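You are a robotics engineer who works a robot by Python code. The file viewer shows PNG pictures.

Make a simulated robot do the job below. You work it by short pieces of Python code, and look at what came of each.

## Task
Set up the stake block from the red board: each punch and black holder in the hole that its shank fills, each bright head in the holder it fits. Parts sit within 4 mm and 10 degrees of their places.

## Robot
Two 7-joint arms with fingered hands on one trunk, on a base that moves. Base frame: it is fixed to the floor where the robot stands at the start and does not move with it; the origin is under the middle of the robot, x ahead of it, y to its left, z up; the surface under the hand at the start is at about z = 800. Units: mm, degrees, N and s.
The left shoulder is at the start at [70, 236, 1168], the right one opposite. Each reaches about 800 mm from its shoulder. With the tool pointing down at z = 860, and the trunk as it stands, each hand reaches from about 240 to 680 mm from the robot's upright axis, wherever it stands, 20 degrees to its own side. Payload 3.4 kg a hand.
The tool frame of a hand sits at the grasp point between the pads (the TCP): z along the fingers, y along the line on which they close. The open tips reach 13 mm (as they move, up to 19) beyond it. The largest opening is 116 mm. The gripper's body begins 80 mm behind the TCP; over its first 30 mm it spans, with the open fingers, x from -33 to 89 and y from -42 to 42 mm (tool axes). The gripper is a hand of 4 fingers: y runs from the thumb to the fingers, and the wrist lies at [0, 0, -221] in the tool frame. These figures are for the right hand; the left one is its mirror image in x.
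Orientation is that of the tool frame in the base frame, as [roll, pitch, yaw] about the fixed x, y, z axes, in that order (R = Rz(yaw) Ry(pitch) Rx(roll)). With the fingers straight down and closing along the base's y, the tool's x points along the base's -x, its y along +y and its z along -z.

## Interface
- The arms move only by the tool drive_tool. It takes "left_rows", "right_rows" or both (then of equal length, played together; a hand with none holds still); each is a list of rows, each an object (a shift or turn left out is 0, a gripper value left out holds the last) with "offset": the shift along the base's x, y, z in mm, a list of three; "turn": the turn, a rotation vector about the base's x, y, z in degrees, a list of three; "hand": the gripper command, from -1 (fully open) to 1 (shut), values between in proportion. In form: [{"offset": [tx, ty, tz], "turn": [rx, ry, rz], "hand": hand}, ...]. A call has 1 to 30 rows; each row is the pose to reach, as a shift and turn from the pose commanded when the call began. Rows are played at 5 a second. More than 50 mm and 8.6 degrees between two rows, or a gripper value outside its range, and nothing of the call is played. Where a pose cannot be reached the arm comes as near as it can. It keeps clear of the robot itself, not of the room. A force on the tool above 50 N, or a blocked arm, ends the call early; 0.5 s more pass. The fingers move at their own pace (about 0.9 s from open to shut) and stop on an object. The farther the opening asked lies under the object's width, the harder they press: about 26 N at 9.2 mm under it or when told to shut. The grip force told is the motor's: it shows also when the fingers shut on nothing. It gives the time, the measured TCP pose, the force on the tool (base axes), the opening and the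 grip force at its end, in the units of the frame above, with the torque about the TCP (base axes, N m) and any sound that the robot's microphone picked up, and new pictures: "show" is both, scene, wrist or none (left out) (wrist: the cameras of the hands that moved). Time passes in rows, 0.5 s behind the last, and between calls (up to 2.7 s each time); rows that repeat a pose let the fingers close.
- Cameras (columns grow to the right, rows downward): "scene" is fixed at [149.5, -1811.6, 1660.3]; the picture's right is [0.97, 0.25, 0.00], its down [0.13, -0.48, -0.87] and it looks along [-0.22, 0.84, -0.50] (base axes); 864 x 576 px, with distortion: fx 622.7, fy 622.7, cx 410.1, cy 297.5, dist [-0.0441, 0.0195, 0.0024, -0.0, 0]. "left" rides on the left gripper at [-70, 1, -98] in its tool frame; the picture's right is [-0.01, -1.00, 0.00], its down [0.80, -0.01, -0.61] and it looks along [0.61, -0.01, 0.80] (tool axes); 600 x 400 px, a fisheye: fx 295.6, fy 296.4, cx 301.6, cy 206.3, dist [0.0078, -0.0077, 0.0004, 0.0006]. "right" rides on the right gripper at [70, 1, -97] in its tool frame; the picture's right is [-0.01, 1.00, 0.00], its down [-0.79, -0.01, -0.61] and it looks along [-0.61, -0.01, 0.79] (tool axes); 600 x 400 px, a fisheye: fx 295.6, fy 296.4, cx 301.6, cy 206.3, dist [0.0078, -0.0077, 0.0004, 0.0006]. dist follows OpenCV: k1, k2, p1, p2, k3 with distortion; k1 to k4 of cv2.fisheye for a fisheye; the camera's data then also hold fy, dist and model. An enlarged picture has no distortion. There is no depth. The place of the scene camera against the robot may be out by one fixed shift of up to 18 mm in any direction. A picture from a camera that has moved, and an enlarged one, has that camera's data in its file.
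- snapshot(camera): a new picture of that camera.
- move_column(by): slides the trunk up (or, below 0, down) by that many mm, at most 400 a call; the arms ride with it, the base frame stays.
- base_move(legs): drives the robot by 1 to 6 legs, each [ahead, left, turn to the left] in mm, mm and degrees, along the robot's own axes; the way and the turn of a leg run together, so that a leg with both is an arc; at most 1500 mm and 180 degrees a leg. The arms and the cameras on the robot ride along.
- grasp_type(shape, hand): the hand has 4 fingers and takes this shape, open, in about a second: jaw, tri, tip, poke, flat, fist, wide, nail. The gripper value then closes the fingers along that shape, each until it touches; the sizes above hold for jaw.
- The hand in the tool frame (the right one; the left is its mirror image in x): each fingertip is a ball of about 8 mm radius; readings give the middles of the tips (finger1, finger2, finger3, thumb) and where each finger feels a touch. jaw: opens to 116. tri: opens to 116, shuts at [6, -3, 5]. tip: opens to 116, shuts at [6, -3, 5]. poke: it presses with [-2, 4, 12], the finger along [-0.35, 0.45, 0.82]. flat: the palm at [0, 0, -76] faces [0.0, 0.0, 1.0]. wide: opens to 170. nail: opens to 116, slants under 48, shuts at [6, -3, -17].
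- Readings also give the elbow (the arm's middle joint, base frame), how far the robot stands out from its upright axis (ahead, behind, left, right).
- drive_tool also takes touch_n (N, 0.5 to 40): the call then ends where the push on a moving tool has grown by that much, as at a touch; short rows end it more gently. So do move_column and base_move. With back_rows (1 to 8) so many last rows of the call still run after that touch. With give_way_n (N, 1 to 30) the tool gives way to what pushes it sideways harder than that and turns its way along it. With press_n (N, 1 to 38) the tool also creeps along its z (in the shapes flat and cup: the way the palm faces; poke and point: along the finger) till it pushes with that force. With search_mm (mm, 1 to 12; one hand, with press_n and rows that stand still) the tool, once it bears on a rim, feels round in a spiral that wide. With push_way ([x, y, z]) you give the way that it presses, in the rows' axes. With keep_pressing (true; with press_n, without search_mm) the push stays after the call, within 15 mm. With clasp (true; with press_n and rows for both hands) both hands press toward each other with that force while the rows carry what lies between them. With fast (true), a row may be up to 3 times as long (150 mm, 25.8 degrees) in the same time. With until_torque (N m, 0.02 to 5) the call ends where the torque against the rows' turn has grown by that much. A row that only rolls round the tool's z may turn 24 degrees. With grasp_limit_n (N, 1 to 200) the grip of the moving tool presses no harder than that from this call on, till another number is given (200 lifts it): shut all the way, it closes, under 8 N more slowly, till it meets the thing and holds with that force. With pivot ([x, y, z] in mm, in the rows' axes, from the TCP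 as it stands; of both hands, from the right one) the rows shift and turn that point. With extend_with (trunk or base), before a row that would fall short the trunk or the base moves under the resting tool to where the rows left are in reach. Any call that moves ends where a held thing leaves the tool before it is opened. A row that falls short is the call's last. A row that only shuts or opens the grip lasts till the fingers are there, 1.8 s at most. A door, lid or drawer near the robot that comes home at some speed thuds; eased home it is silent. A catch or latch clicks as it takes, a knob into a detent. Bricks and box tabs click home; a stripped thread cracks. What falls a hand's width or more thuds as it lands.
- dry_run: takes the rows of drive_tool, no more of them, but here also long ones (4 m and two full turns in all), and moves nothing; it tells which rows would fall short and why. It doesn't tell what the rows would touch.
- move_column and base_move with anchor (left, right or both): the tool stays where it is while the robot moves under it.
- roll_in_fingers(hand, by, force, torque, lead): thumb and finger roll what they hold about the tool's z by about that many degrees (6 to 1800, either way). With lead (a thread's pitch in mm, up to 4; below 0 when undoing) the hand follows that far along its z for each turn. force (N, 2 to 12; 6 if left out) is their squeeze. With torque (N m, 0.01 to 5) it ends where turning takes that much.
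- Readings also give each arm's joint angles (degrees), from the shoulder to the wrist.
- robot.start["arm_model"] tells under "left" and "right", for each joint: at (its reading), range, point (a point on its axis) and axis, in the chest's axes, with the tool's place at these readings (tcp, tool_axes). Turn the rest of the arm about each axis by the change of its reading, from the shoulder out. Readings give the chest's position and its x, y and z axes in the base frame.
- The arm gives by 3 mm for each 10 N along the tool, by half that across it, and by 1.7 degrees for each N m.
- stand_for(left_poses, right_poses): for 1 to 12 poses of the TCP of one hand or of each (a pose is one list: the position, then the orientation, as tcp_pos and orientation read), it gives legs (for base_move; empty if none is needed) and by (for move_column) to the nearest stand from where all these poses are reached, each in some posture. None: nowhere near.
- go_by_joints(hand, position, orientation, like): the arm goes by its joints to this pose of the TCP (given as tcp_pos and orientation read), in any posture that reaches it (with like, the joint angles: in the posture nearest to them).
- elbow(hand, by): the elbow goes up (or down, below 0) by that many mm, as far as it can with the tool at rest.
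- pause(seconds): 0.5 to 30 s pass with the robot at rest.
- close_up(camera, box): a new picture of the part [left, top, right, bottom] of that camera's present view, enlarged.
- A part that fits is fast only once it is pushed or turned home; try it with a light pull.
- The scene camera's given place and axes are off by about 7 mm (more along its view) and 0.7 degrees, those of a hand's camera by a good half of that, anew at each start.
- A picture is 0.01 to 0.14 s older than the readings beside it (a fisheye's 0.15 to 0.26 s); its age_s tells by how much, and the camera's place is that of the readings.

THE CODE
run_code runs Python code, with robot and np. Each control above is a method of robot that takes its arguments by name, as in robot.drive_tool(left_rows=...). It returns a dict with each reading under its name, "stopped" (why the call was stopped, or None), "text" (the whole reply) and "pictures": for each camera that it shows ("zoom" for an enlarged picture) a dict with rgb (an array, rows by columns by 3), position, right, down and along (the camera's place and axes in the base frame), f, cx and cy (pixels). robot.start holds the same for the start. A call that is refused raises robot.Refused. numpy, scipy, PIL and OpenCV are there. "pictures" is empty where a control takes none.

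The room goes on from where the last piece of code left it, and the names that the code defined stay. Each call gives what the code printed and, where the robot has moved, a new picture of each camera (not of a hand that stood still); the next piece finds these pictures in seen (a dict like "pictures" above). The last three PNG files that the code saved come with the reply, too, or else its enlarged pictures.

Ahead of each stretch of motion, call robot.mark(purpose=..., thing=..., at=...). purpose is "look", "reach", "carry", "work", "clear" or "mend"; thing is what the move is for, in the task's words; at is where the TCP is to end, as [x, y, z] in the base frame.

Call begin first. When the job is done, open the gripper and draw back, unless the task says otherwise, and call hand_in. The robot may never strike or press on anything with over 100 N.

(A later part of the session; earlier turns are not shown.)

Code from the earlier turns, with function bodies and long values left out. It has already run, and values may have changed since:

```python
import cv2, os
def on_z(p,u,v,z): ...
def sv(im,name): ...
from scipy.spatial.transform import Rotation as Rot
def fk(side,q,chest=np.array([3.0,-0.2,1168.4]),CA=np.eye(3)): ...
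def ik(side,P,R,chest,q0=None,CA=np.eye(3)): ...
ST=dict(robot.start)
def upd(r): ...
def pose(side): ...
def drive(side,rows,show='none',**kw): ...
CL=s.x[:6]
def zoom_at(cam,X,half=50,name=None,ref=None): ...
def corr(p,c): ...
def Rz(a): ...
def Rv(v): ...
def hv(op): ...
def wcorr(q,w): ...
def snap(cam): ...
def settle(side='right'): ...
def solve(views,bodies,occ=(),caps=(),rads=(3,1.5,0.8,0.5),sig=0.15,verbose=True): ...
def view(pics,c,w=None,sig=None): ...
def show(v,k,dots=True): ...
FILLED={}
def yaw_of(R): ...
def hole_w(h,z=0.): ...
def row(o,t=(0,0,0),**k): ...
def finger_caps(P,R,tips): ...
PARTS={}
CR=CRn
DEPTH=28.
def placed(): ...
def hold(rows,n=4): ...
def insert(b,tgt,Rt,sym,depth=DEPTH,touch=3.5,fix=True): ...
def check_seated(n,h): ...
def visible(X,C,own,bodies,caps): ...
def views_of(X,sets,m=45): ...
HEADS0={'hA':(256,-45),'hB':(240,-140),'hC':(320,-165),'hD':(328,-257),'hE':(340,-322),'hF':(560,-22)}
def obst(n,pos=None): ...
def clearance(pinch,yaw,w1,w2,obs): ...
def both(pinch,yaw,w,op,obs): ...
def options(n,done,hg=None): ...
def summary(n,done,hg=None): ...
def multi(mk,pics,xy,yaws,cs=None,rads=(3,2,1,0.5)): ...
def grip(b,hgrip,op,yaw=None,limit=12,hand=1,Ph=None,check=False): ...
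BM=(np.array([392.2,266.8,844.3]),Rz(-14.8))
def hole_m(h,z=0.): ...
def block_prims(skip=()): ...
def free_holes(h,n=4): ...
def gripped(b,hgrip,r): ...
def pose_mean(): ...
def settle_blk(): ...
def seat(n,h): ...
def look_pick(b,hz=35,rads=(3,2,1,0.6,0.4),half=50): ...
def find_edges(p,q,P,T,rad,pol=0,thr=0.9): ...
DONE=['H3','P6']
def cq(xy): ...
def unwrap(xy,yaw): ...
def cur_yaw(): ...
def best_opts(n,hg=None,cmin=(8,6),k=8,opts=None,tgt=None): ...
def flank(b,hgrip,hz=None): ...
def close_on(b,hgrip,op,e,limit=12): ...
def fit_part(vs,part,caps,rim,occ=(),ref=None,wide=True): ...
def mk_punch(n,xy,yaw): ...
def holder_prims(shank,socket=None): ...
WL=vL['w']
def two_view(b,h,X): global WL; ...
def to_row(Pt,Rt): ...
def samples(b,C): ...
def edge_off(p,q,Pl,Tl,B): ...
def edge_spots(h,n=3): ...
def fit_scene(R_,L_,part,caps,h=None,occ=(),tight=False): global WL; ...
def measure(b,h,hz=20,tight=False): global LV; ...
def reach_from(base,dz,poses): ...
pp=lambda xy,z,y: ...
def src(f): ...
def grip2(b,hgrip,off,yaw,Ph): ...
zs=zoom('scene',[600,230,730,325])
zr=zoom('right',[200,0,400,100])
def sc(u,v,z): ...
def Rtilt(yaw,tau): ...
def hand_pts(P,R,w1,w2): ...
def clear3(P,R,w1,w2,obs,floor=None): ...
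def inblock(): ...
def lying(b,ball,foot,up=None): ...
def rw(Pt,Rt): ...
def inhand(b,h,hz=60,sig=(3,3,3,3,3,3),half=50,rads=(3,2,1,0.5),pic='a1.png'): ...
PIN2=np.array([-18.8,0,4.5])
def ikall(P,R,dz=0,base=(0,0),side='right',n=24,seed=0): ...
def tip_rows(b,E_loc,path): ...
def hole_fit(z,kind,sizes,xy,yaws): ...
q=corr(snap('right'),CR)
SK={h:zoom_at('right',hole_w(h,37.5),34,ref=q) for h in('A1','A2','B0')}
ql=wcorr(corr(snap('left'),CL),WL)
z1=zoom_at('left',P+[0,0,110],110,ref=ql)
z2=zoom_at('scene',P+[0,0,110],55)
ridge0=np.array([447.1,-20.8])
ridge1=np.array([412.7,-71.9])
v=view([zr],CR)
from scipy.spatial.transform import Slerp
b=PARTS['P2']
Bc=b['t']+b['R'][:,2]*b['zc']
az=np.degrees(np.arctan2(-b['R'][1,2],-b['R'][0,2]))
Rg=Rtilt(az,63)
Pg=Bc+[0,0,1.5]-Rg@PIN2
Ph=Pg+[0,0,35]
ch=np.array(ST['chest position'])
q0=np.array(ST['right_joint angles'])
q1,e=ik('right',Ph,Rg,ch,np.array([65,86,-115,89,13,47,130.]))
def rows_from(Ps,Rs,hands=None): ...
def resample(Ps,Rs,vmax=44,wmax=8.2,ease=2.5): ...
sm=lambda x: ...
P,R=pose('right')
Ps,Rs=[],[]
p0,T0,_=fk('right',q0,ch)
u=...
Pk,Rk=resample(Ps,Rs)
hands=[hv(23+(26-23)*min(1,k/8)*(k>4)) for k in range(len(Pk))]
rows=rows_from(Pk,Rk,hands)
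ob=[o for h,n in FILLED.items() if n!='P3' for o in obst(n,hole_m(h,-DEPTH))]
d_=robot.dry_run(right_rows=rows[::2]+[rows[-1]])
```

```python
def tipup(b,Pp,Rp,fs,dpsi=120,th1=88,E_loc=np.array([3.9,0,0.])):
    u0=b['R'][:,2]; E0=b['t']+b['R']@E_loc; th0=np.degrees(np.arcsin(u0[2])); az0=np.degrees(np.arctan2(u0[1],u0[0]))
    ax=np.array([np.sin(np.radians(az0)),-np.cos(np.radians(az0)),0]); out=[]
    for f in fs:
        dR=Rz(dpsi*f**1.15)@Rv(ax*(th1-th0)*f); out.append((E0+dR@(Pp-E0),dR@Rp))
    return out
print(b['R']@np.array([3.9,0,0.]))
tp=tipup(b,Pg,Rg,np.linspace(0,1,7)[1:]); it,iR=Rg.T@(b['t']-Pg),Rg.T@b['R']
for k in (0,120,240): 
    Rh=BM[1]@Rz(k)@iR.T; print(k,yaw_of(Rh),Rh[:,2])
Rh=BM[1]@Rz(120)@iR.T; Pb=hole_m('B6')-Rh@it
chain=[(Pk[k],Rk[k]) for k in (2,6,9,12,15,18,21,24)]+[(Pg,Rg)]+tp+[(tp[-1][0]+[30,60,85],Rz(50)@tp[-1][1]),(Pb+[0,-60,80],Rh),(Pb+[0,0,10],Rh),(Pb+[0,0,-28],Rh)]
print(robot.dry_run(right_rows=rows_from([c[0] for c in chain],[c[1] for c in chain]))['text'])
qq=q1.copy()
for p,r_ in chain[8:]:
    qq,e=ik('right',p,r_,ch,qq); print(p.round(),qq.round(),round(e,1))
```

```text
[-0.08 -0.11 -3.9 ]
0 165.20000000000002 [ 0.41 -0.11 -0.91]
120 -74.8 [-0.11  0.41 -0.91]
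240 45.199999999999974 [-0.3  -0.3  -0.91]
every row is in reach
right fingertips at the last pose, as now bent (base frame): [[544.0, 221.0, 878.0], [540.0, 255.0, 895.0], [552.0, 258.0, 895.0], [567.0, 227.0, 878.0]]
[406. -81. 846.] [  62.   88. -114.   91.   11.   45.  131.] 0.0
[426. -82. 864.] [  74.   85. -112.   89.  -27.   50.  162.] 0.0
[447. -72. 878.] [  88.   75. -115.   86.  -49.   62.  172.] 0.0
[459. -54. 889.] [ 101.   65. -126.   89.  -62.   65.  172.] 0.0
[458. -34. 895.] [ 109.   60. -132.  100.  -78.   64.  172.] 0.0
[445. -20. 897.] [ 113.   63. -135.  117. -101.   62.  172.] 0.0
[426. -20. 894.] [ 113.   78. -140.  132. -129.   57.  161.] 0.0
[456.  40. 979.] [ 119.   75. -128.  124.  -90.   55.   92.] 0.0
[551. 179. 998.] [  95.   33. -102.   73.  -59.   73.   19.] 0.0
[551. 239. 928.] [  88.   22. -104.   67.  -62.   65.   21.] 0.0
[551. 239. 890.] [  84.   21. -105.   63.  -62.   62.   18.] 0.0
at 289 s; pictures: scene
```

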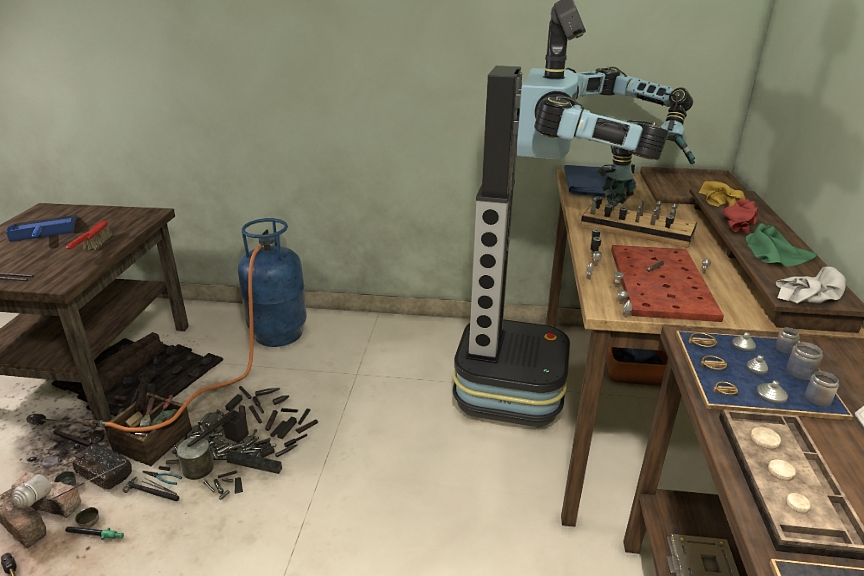

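```python
settle(); P,R=pose('right'); rows=rows_from(Pk,Rk,hands)
robot.mark(purpose='clear',thing='round punch',at=[float(P[0]),float(P[1]),960.])
r=upd(robot.drive_tool(right_rows=[row([0,0,0],hand=hv(23))]))
robot.mark(purpose='mend',thing='triangular punch that fell',at=[float(v) for v in Pg])
r=drive('right',hold(rows))
def lyfit(b,hz=(25,70),sig=(4,4,1,.4,.4,3),rads=(4,2.5,1.2,0.5),pin_=None,half=45):
    q=corr(settle(),CR); P,R=pose('right'); zs=[zoom_at('right',b['t']+b['R'][:,2]*k,half,ref=q) for k in hz]
    b['sig']=np.array(sig,float); b['piv']=b['zc']; v=view(zs,CR); solve([v],[b],caps=finger_caps(P,R,ST['right_fingertips']),rads=rads)
    sv(np.hstack([show(v,k) for k in range(len(zs))]),'a1.png'); Bc=b['t']+b['R'][:,2]*b['zc']; d=Bc-(P+R@PIN2)
    print('ball',Bc,'axis',b['R'][:,2],'ball-pinch world',d,'tool',R.T@d,b['sd']); return d
d=lyfit(b); sv(check_seated('P3','B1'),'a2.png')
```

```text
t 297.4 stop None | pos [406.8, -80.7, 882.5] ori [-179.3, -63.0, 54.6] F [0.2, -0.5, -0.8] open 25.6 gf 0.2 q [37.2, 93.9, -85.4, 98.0, 6.6, 43.3, 137.7]
v0/part n199 med0.04 in95%
ball [404.22 -85.18 826.93] axis [-0.57 -0.82  0.03] ball-pinch world [  1.28   1.19 -36.23] tool [-31.47   0.49  18.04] [0.07 0.09 0.35 0.17 0.17 0.03]
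v0/set n60 med0.07 in98%
P3 in B1 foot [  0.1    0.16 -28.04] tilt [-0.22 -0.27] block moved [ 0.92 -0.32 -0.67]
at 297 s; pictures: scene, right, a1.png, a2.png
```

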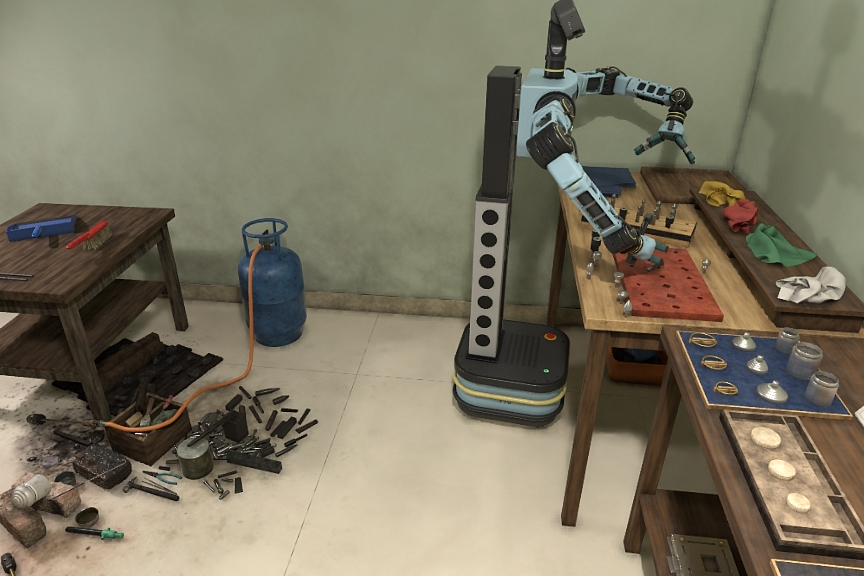

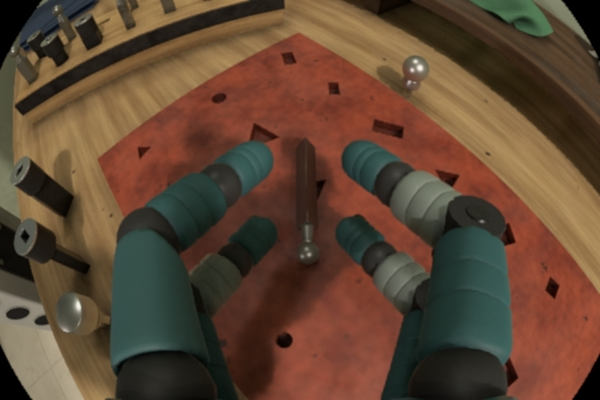

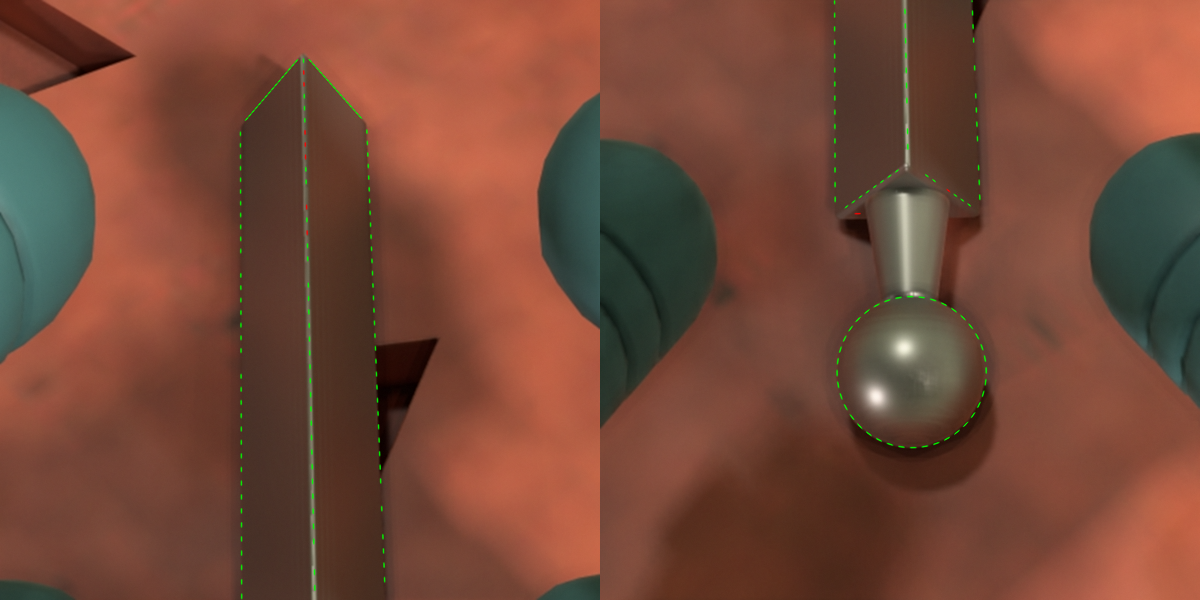

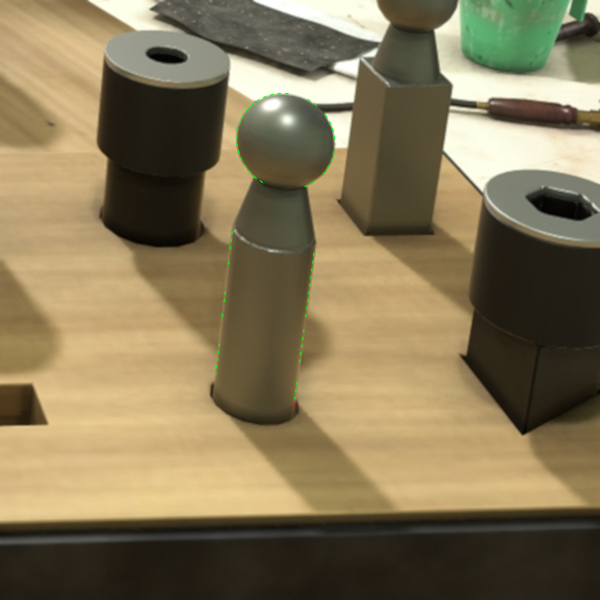

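```python
q=corr(snap('right'),CR); V16={n:zoom_at('right',[*xy,830],45,ref=q) for n,xy in dict(hA=HEADS0['hA'],H2=(253,-3),H1=(253,60),hF=HEADS0['hF']).items()}
sv(np.hstack([cv2.resize(V16[n]['rgb'],(400,400)) for n in V16]),'a2.png')
z1=zoom_at('scene',[345,-165,870],50); ql=wcorr(corr(snap('left'),CL),WL); z2=zoom_at('left',[340,-165,865],40,ref=ql)
sv(np.hstack([cv2.resize(z1['rgb'],(900,600)),z2['rgb'][::-1,::-1]]),'a1.png')
# height of the flat cup's top from the earlier scene close-up
print(on_z(zs,135,345,800),[on_z(zs,148,268,z) for z in (835,840,845)])
```

```text
[ 325.99 -162.46  800.  ] [array([ 326.59, -149.83,  835.  ]), array([ 325.51, -159.9 ,  840.  ]), array([ 324.44, -169.96,  845.  ])]
at 297 s; pictures: a2.png, a1.png
```

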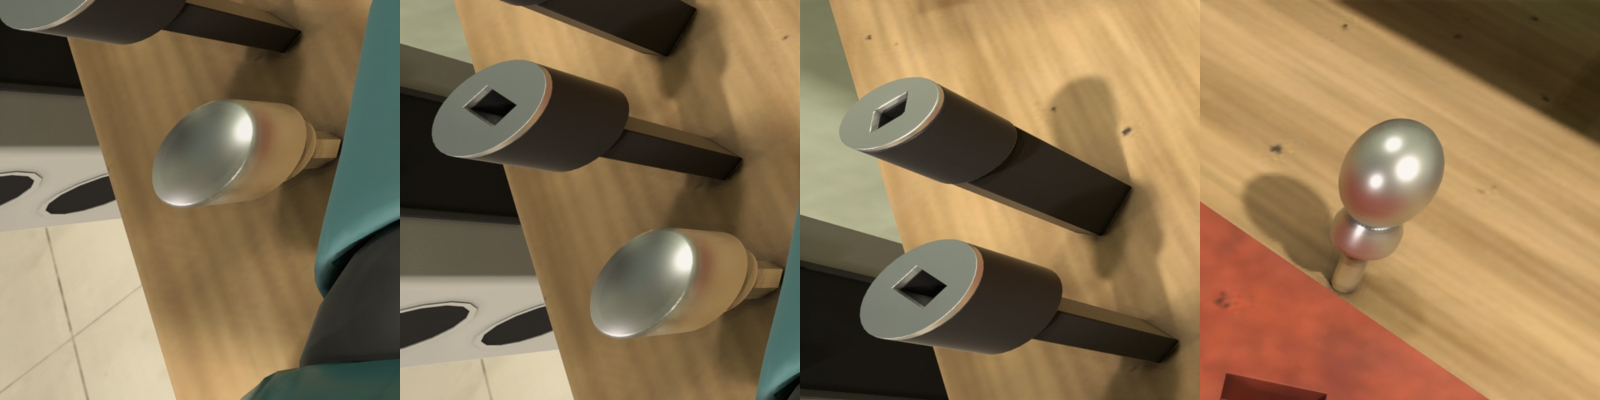

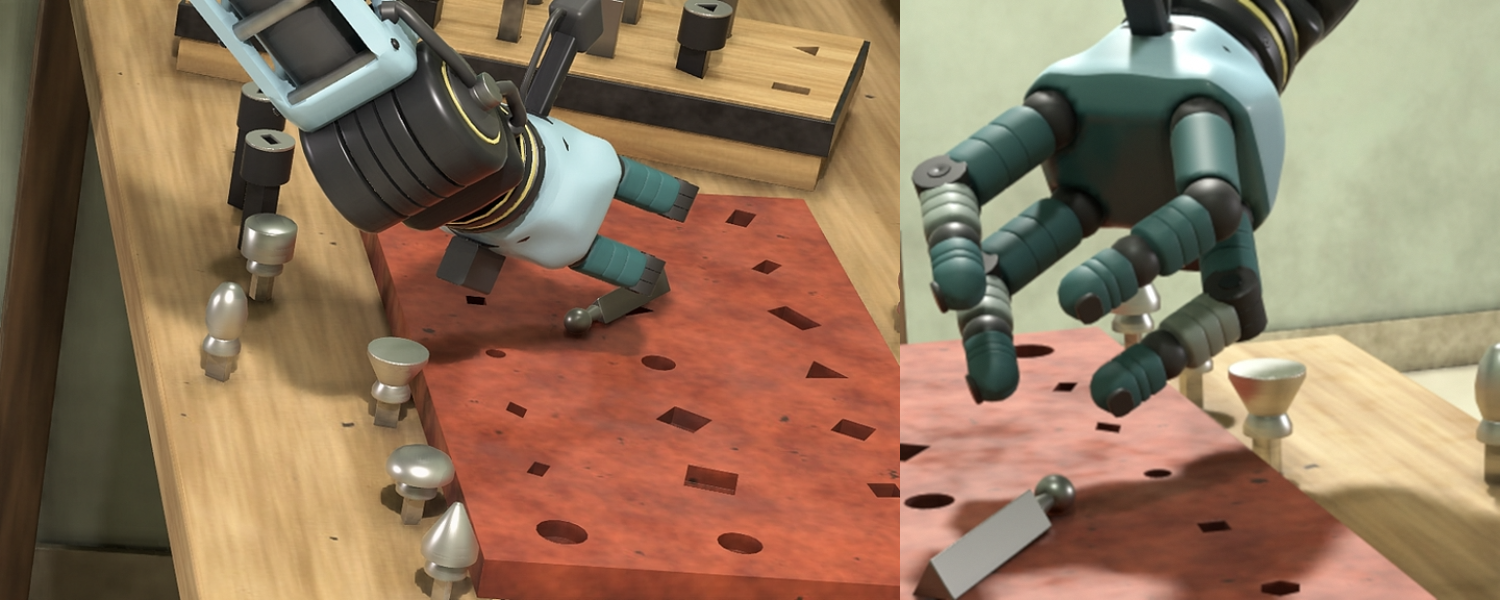

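```python
P,R=pose('right'); u=b['R'][:,2]; az=np.degrees(np.arctan2(-u[1],-u[0])); Rg=Rtilt(az,63); Bc=b['t']+u*b['zc']
Pg=Bc-0.7*u-Rg@PIN2; o=Pg-P; t=Rot.from_matrix(Rg@R.T).as_rotvec(degrees=True); print(o,t)
rows=[row(o*[.5,.5,.25],t*.5),row(o*[1,1,.55],t),row(o+[0,0,8.5],t,hand=hv(21))]+[row(o+[0,0,5.5],t,hand=hv(21))]*4
r=drive('right',rows); d=lyfit(b,sig=(3,3,2,.4,.4,1),rads=(3,2,1,.5)); print(r['right_fingertips'])
```

```text
[  1.59   1.77 -36.24] [-0.01 -0.22  0.13]
t 298.9 stop None | pos [408.0, -78.9, 849.7] ori [-179.3, -63.0, 54.6] F [-0.3, 0.8, 0.4] open 20.5 gf 0.0 q [35.4, 88.6, -86.6, 92.8, 9.1, 43.7, 133.4]
v0/part n185 med0.07 in94%
ball [403.68 -86.02 826.97] axis [-0.57 -0.82  0.03] ball-pinch world [-0.95 -2.5  -4.17] tool [-4.89  0.66 -0.41] [0.07 0.1  0.35 0.18 0.18 0.03]
[[18.8, 18.1, 4.1], [-18.6, 19.4, 5.0], [-19.3, -18.5, 4.7], [18.7, -18.3, 4.6]]
at 299 s; pictures: scene, right, a1.png
```

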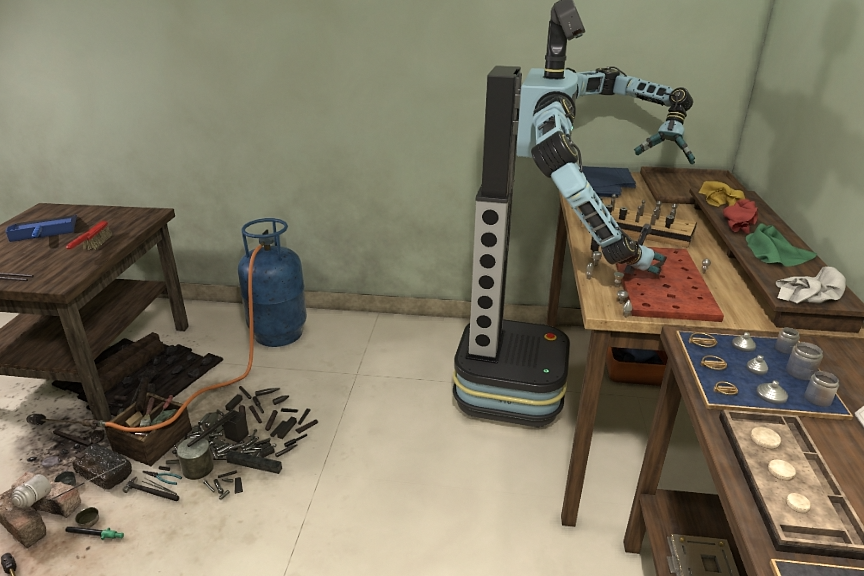

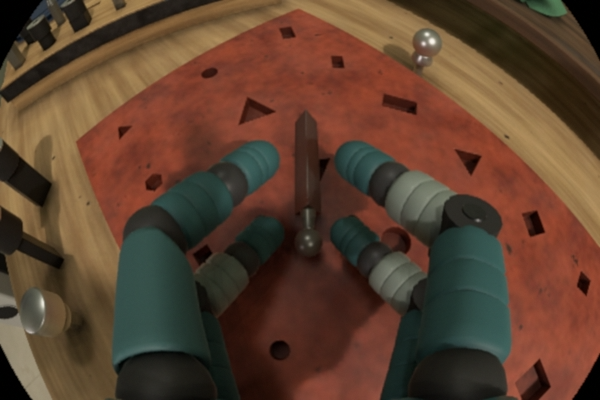

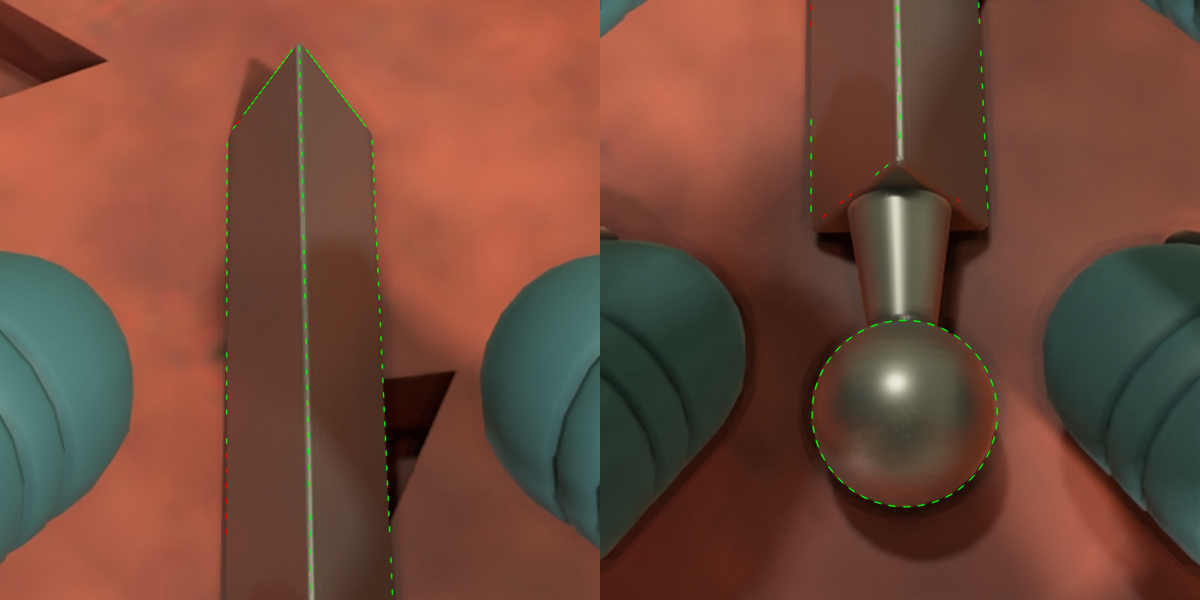

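```python
rows=[row([d[0],d[1],-z]) for z in (0.3,0.6,1.2,1.9,2.6,3.3,4.0,4.7,5.4)]
r=drive('right',rows,touch_n=1.3); print(r['right_fingertips'],r.get('right_touch')); d=lyfit(b,sig=(2,2,2,.4,.4,1),rads=(3,2,1,.5))
```

```text
t 301.1 stop stopped in row 9 (right hand): the force on the tool changed by as much as was asked; the commanded pose now lies on the row's line, as far along as the tool got | pos [405.6, -80.7, 846.4] ori [-179.4, -63.0, 54.6] F [0.1, 0.7, -0.2] open 20.5 gf 0.1 q [35.1, 88.4, -86.7, 92.1, 9.4, 44.2, 132.9]
[[18.8, 18.1, 4.1], [-18.6, 19.4, 5.0], [-19.3, -18.5, 4.7], [18.7, -18.3, 4.6]] None
v0/part n184 med0.06 in90%
ball [403.52 -85.99 827.24] axis [-0.57 -0.82  0.03] ball-pinch world [ 0.22  0.19 -1.46] tool [-1.17  0.08  0.91] [0.08 0.11 0.34 0.17 0.18 0.03]
at 301 s; pictures: scene, a1.png
```

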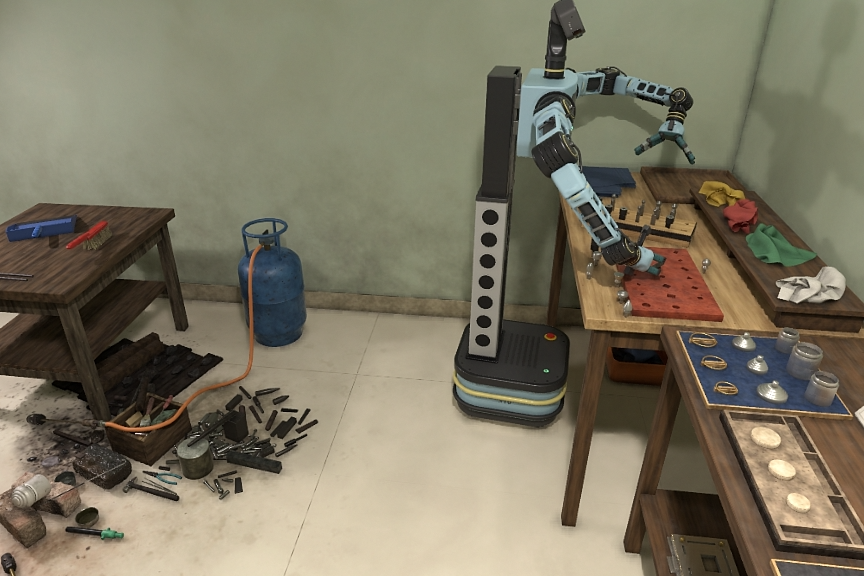

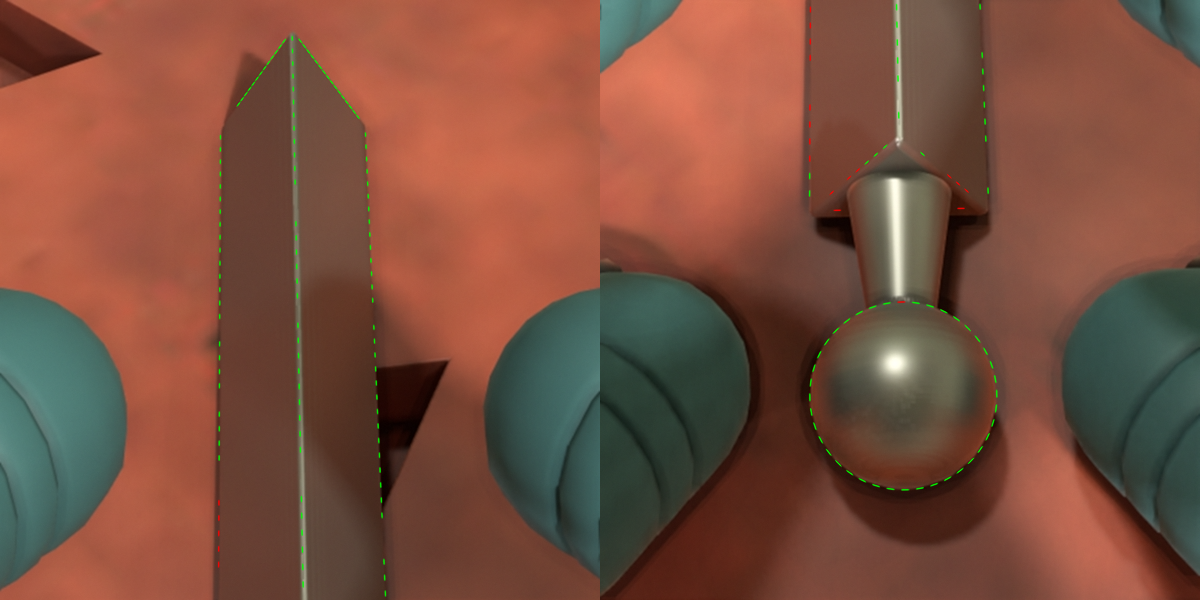

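```python
r=drive('right',[row([0,0,-0.6],hand=hv(16))]+[row([0,0,-0.6],hand=1)]*6,grasp_limit_n=9); print(r['right_fingertips'],r.get('right_touch')); d=lyfit(b,sig=(2,2,2,.4,.4,1),rads=(2,1,.5))
```

```text
t 307.7 stop None | pos [405.1, -80.8, 846.0] ori [-179.3, -63.0, 54.6] F [-0.7, -0.1, 1.1] open 12.9 gf 9.4 q [35.0, 88.3, -86.7, 92.0, 9.5, 44.2, 132.8]
[[18.8, 5.3, 0.5], [-19.0, 12.6, 3.3], [-18.8, -11.5, 4.6], [18.6, -8.1, 0.8]] [None, [-19.1, 7.1, 5.9], [-18.1, -5.1, 5.0], None]
v0/part n111 med0.07 in97%
ball [404.19 -85.78 826.59] axis [-0.56 -0.83  0.02] ball-pinch world [ 1.43  0.41 -1.7 ] tool [-0.99  0.95  1.79] [0.11 0.16 0.46 0.2  0.19 0.05]
at 308 s; pictures: scene, right, a1.png
```

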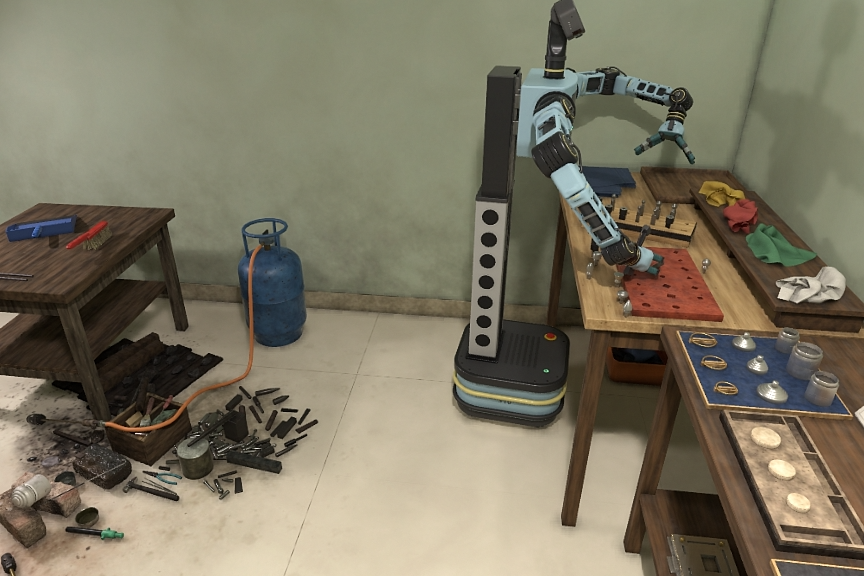

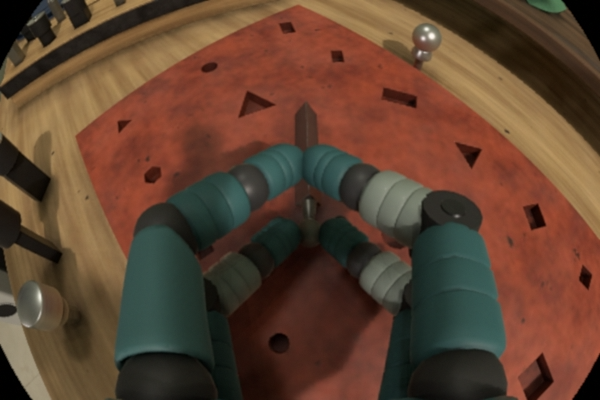

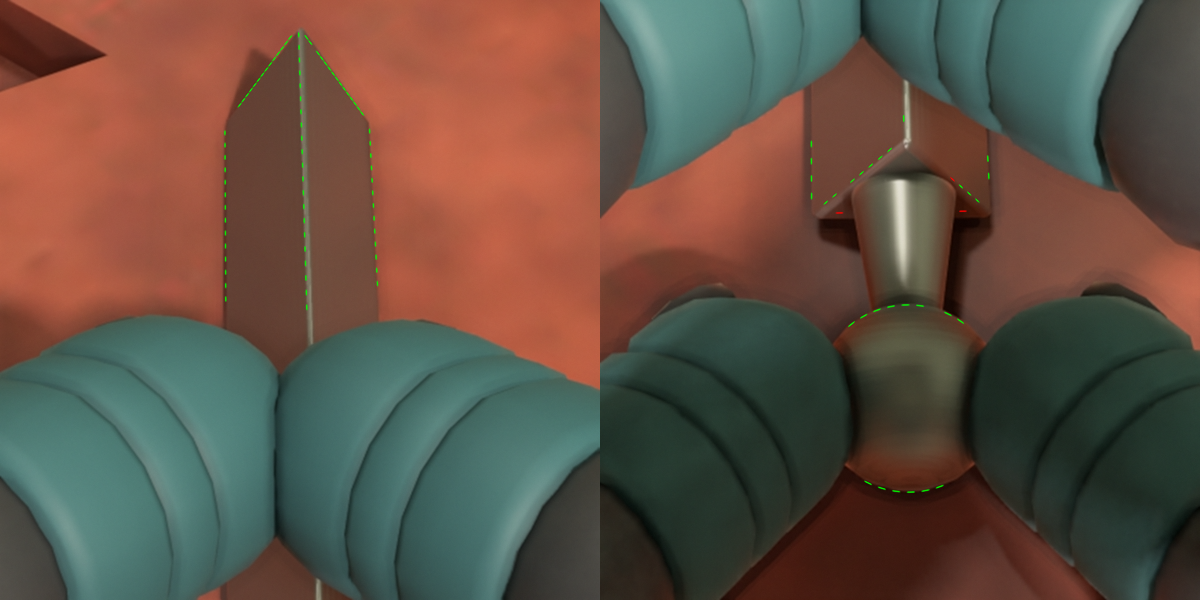

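```python
u=b['R'][:,2].copy(); u[2]=0; P,R=pose('right'); o=-2.6*u+R@np.array([0,0.5,0])
r=drive('right',[row([0,0,0.4],hand=hv(17))]*2+[row(o+[0,0,0.4],hand=hv(17))]*2+[row(o+[0,0,-0.2],hand=hv(17))]); d=lyfit(b,sig=(2,2,2,.4,.4,1),rads=(2,1,.5))
```

```text
t 311.9 stop None | pos [407.4, -78.8, 846.9] ori [-179.3, -63.0, 54.6] F [-0.7, -0.4, 1.3] open 17.1 gf 0.1 q [35.2, 88.0, -86.5, 92.1, 9.1, 43.8, 133.3]
v0/part n186 med0.06 in87%
ball [403.7  -85.08 827.22] axis [-0.57 -0.82  0.03] ball-pinch world [-0.55 -0.92 -1.51] tool [-1.83  0.08 -0.26] [0.08 0.1  0.33 0.16 0.17 0.03]
at 312 s; pictures: scene, right, a1.png
```

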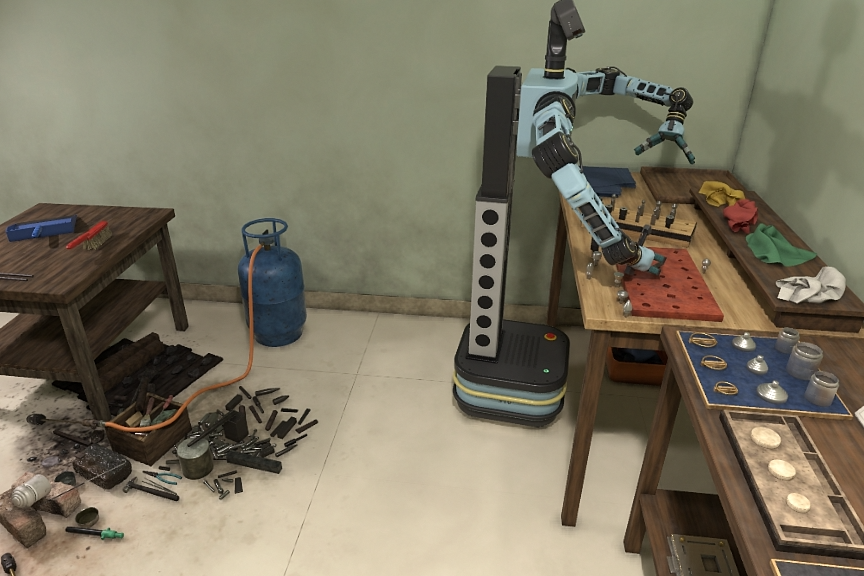

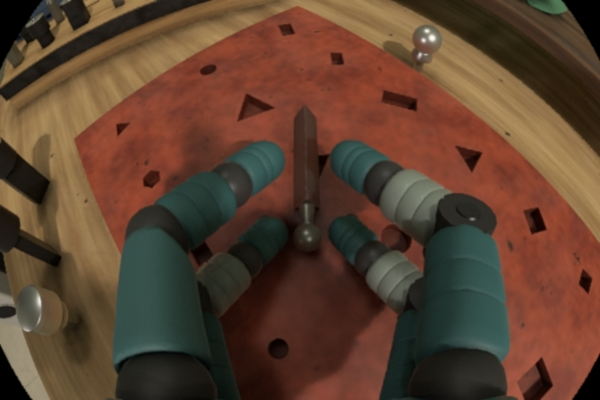

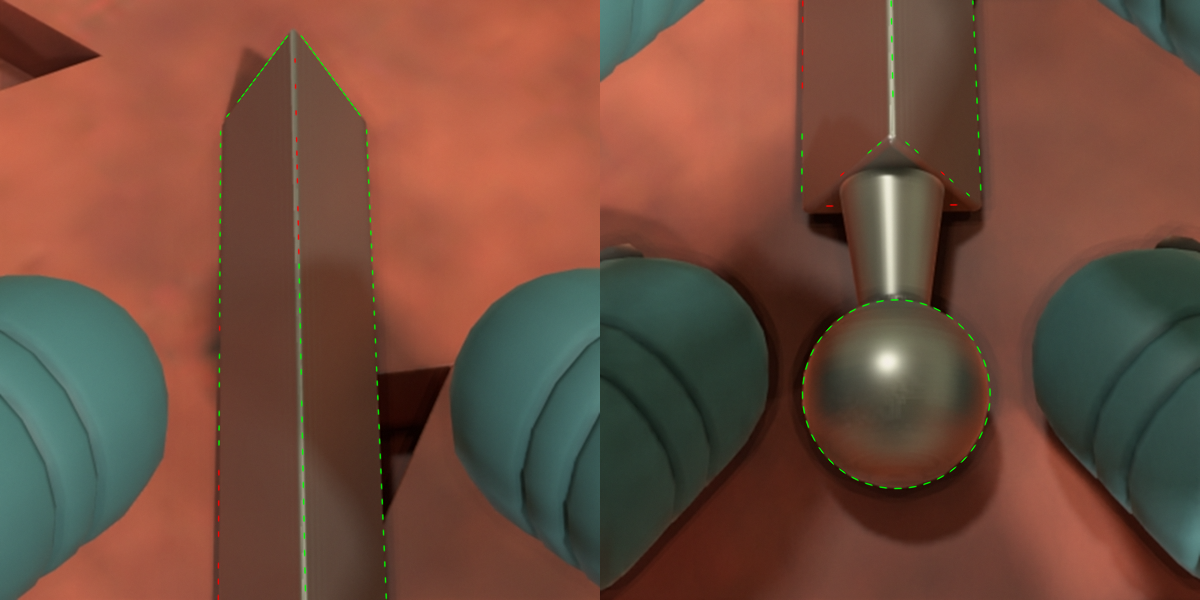

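```python
o=-0.7*u+[0,0,-0.3]
r=drive('right',[row(o,hand=1)]*4,grasp_limit_n=9); print(r['right_fingertips'],r.get('right_touch')); d=lyfit(b,sig=(2,2,2,.4,.4,1),rads=(2,1,.5))
```

```text
t 313.4 stop None | pos [408.4, -78.2, 846.8] ori [-179.7, -63.0, 55.0] F [1.7, -0.3, 4.4] open 3.4 gf 9.2 q [35.1, 87.9, -86.4, 91.9, 9.3, 43.8, 132.9]
[[18.8, 6.5, 2.9], [-19.4, 13.3, 4.8], [-19.3, -10.9, 3.6], [18.6, -5.8, 2.9]] [None, [-21.0, 9.1, 7.7], [-19.2, -4.2, 3.5], None]
v0/part n106 med0.05 in94%
ball [405.63 -87.27 827.31] axis [-0.54 -0.84  0.03] ball-pinch world [-0.51 -3.36 -1.53] tool [-2.76  1.49 -2.03] [0.1  0.12 0.45 0.21 0.2  0.04]
at 313 s; pictures: scene, right, a1.png
```

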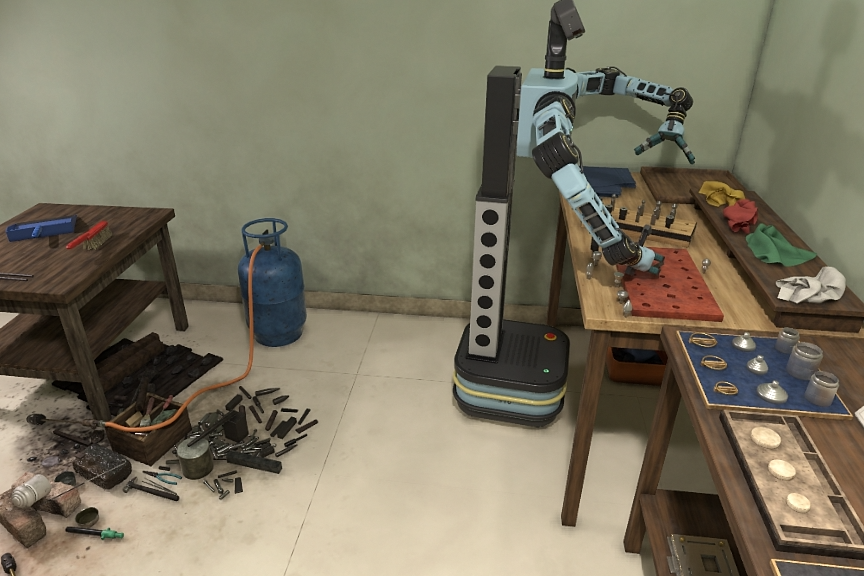

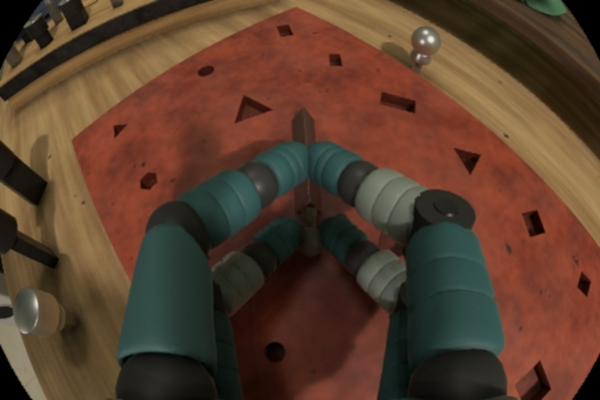

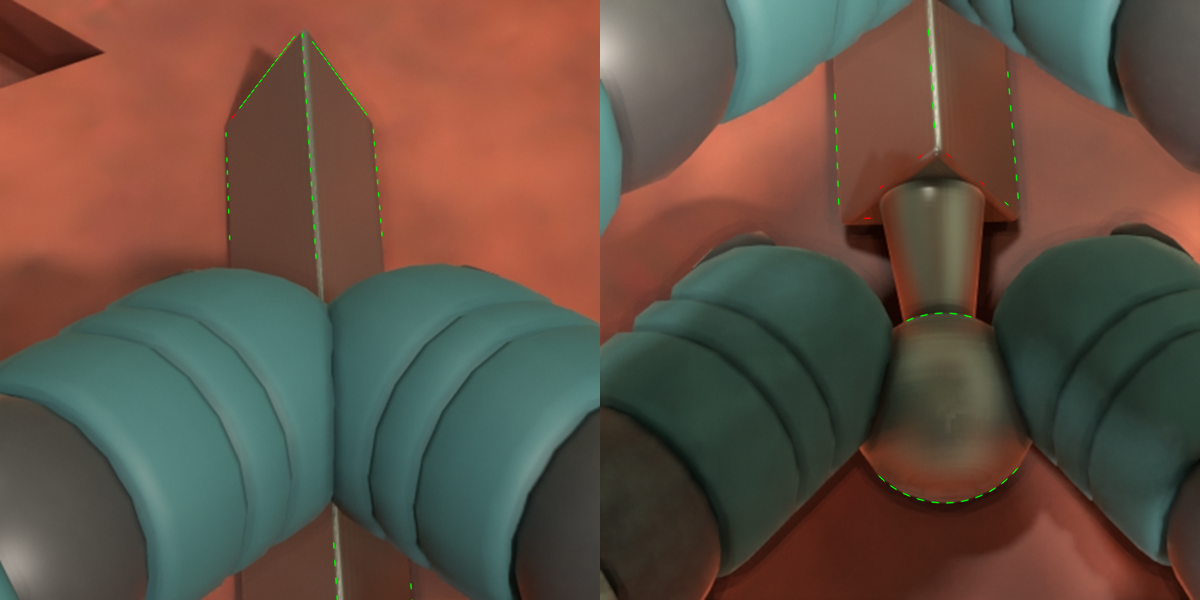

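```python
settle(); P,R=pose('right'); b['inh']=(R.T@(b['t']-P),R.T@b['R'])
tp=tipup(b,P,R,[.025,.06],dpsi=0); r=drive('right',hold(rows_from([t[0] for t in tp],[t[1] for t in tp]),3)); print(r['right_fingertips'],r.get('right_touch'))
settle(); P,R=pose('right'); b['t'],b['R']=P+R@b['inh'][0],R@b['inh'][1]; d=lyfit(b,sig=(2,2,2,2,2,2),rads=(2,1,.5))
def ball_off(b):
    P,R=pose('right'); b['inh']=(R.T@(b['t']-P),R.T@b['R']); d=b['t']+b['R'][:,2]*b['zc']-(P+R@PIN2); print('ball offset in part axes (down,side,up the axis)',b['R'].T@d,'beta',np.degrees(np.arctan2(b['inh'][1][0,2],-b['inh'][1][2,2])),'foot',b['t'])
ball_off(b)
```

```text
t 314.5 stop None | pos [410.5, -76.7, 853.4] ori [-179.8, -57.9, 54.9] F [0.7, 0.5, -1.3] open 3.4 gf 8.6 q [36.9, 90.7, -85.0, 97.0, 0.6, 37.7, 141.9]
[[18.8, 6.5, 2.9], [-18.9, 11.8, 5.7], [-19.3, -10.9, 3.6], [18.6, -5.8, 2.9]] [None, [-20.5, 6.7, 4.0], [-19.6, -4.2, 3.2], None]
v0/part n117 med0.07 in92%
ball [405.46 -86.43 828.14] axis [-0.54 -0.84  0.06] ball-pinch world [-0.44 -3.02 -5.64] tool [-6.23  1.35  0.69] [0.08 0.09 0.47 0.23 0.22 0.05]
ball offset in part axes (down,side,up the axis) [5.76 1.44 2.42] beta -28.543314168004528 foot [447.44 -21.46 823.31]
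at 315 s; pictures: scene, right, a1.png
```

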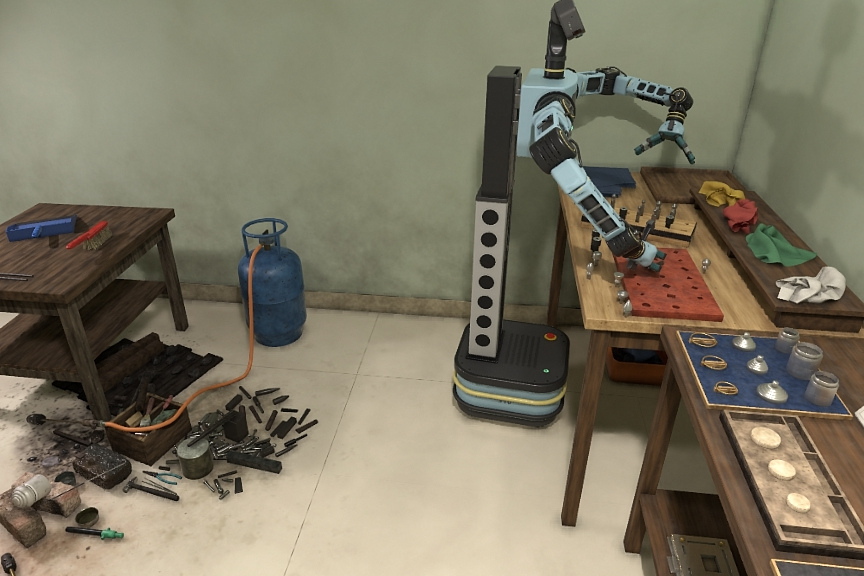

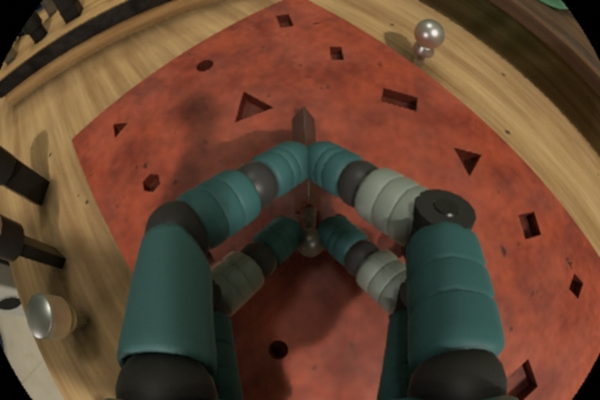

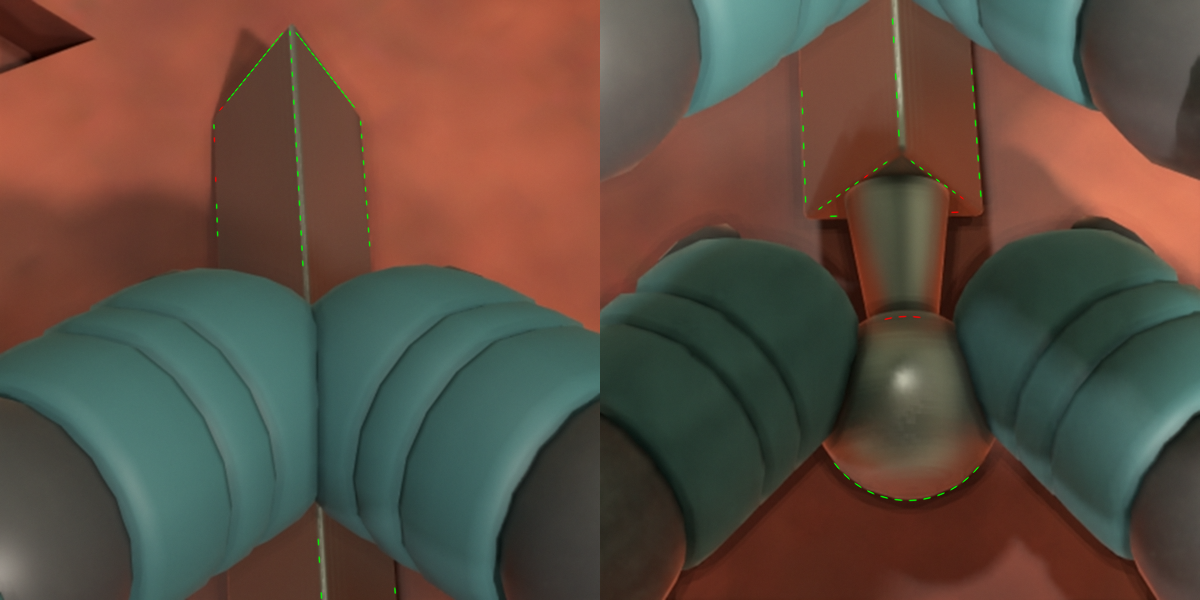

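```python
b['prims']=b['prims'][:3]
P,R=pose('right'); Bc=P+R@(PIN2+[-2.76,1.49,-2.03]); lying(b,Bc,np.array([447.4,-21.4,823.4]),up=180)
d=lyfit(b,sig=(2,2,2,2,2,2),rads=(1,.6,.4)); ball_off(b)
z1=zoom_at('scene',[425,-70,835],16); ql=wcorr(corr(snap('left'),CL),WL); z2=zoom_at('left',[415,-75,835],18,ref=ql)
sv(np.hstack([cv2.resize(z1['rgb'],(900,600)),z2['rgb'][::-1,::-1]]),'a2.png')
```

```text
v0/part n99 med0.04 in99%
ball [405.02 -86.84 831.91] axis [-0.54 -0.83  0.1 ] ball-pinch world [-0.88 -3.43 -1.87] tool [-3.34  1.23 -1.81] [0.09 0.1  0.58 0.27 0.24 0.05]
ball offset in part axes (down,side,up the axis) [2.15 1.2  3.15] beta -26.430225780947033 foot [446.98 -22.13 824.24]
at 315 s; pictures: a1.png, a2.png
```

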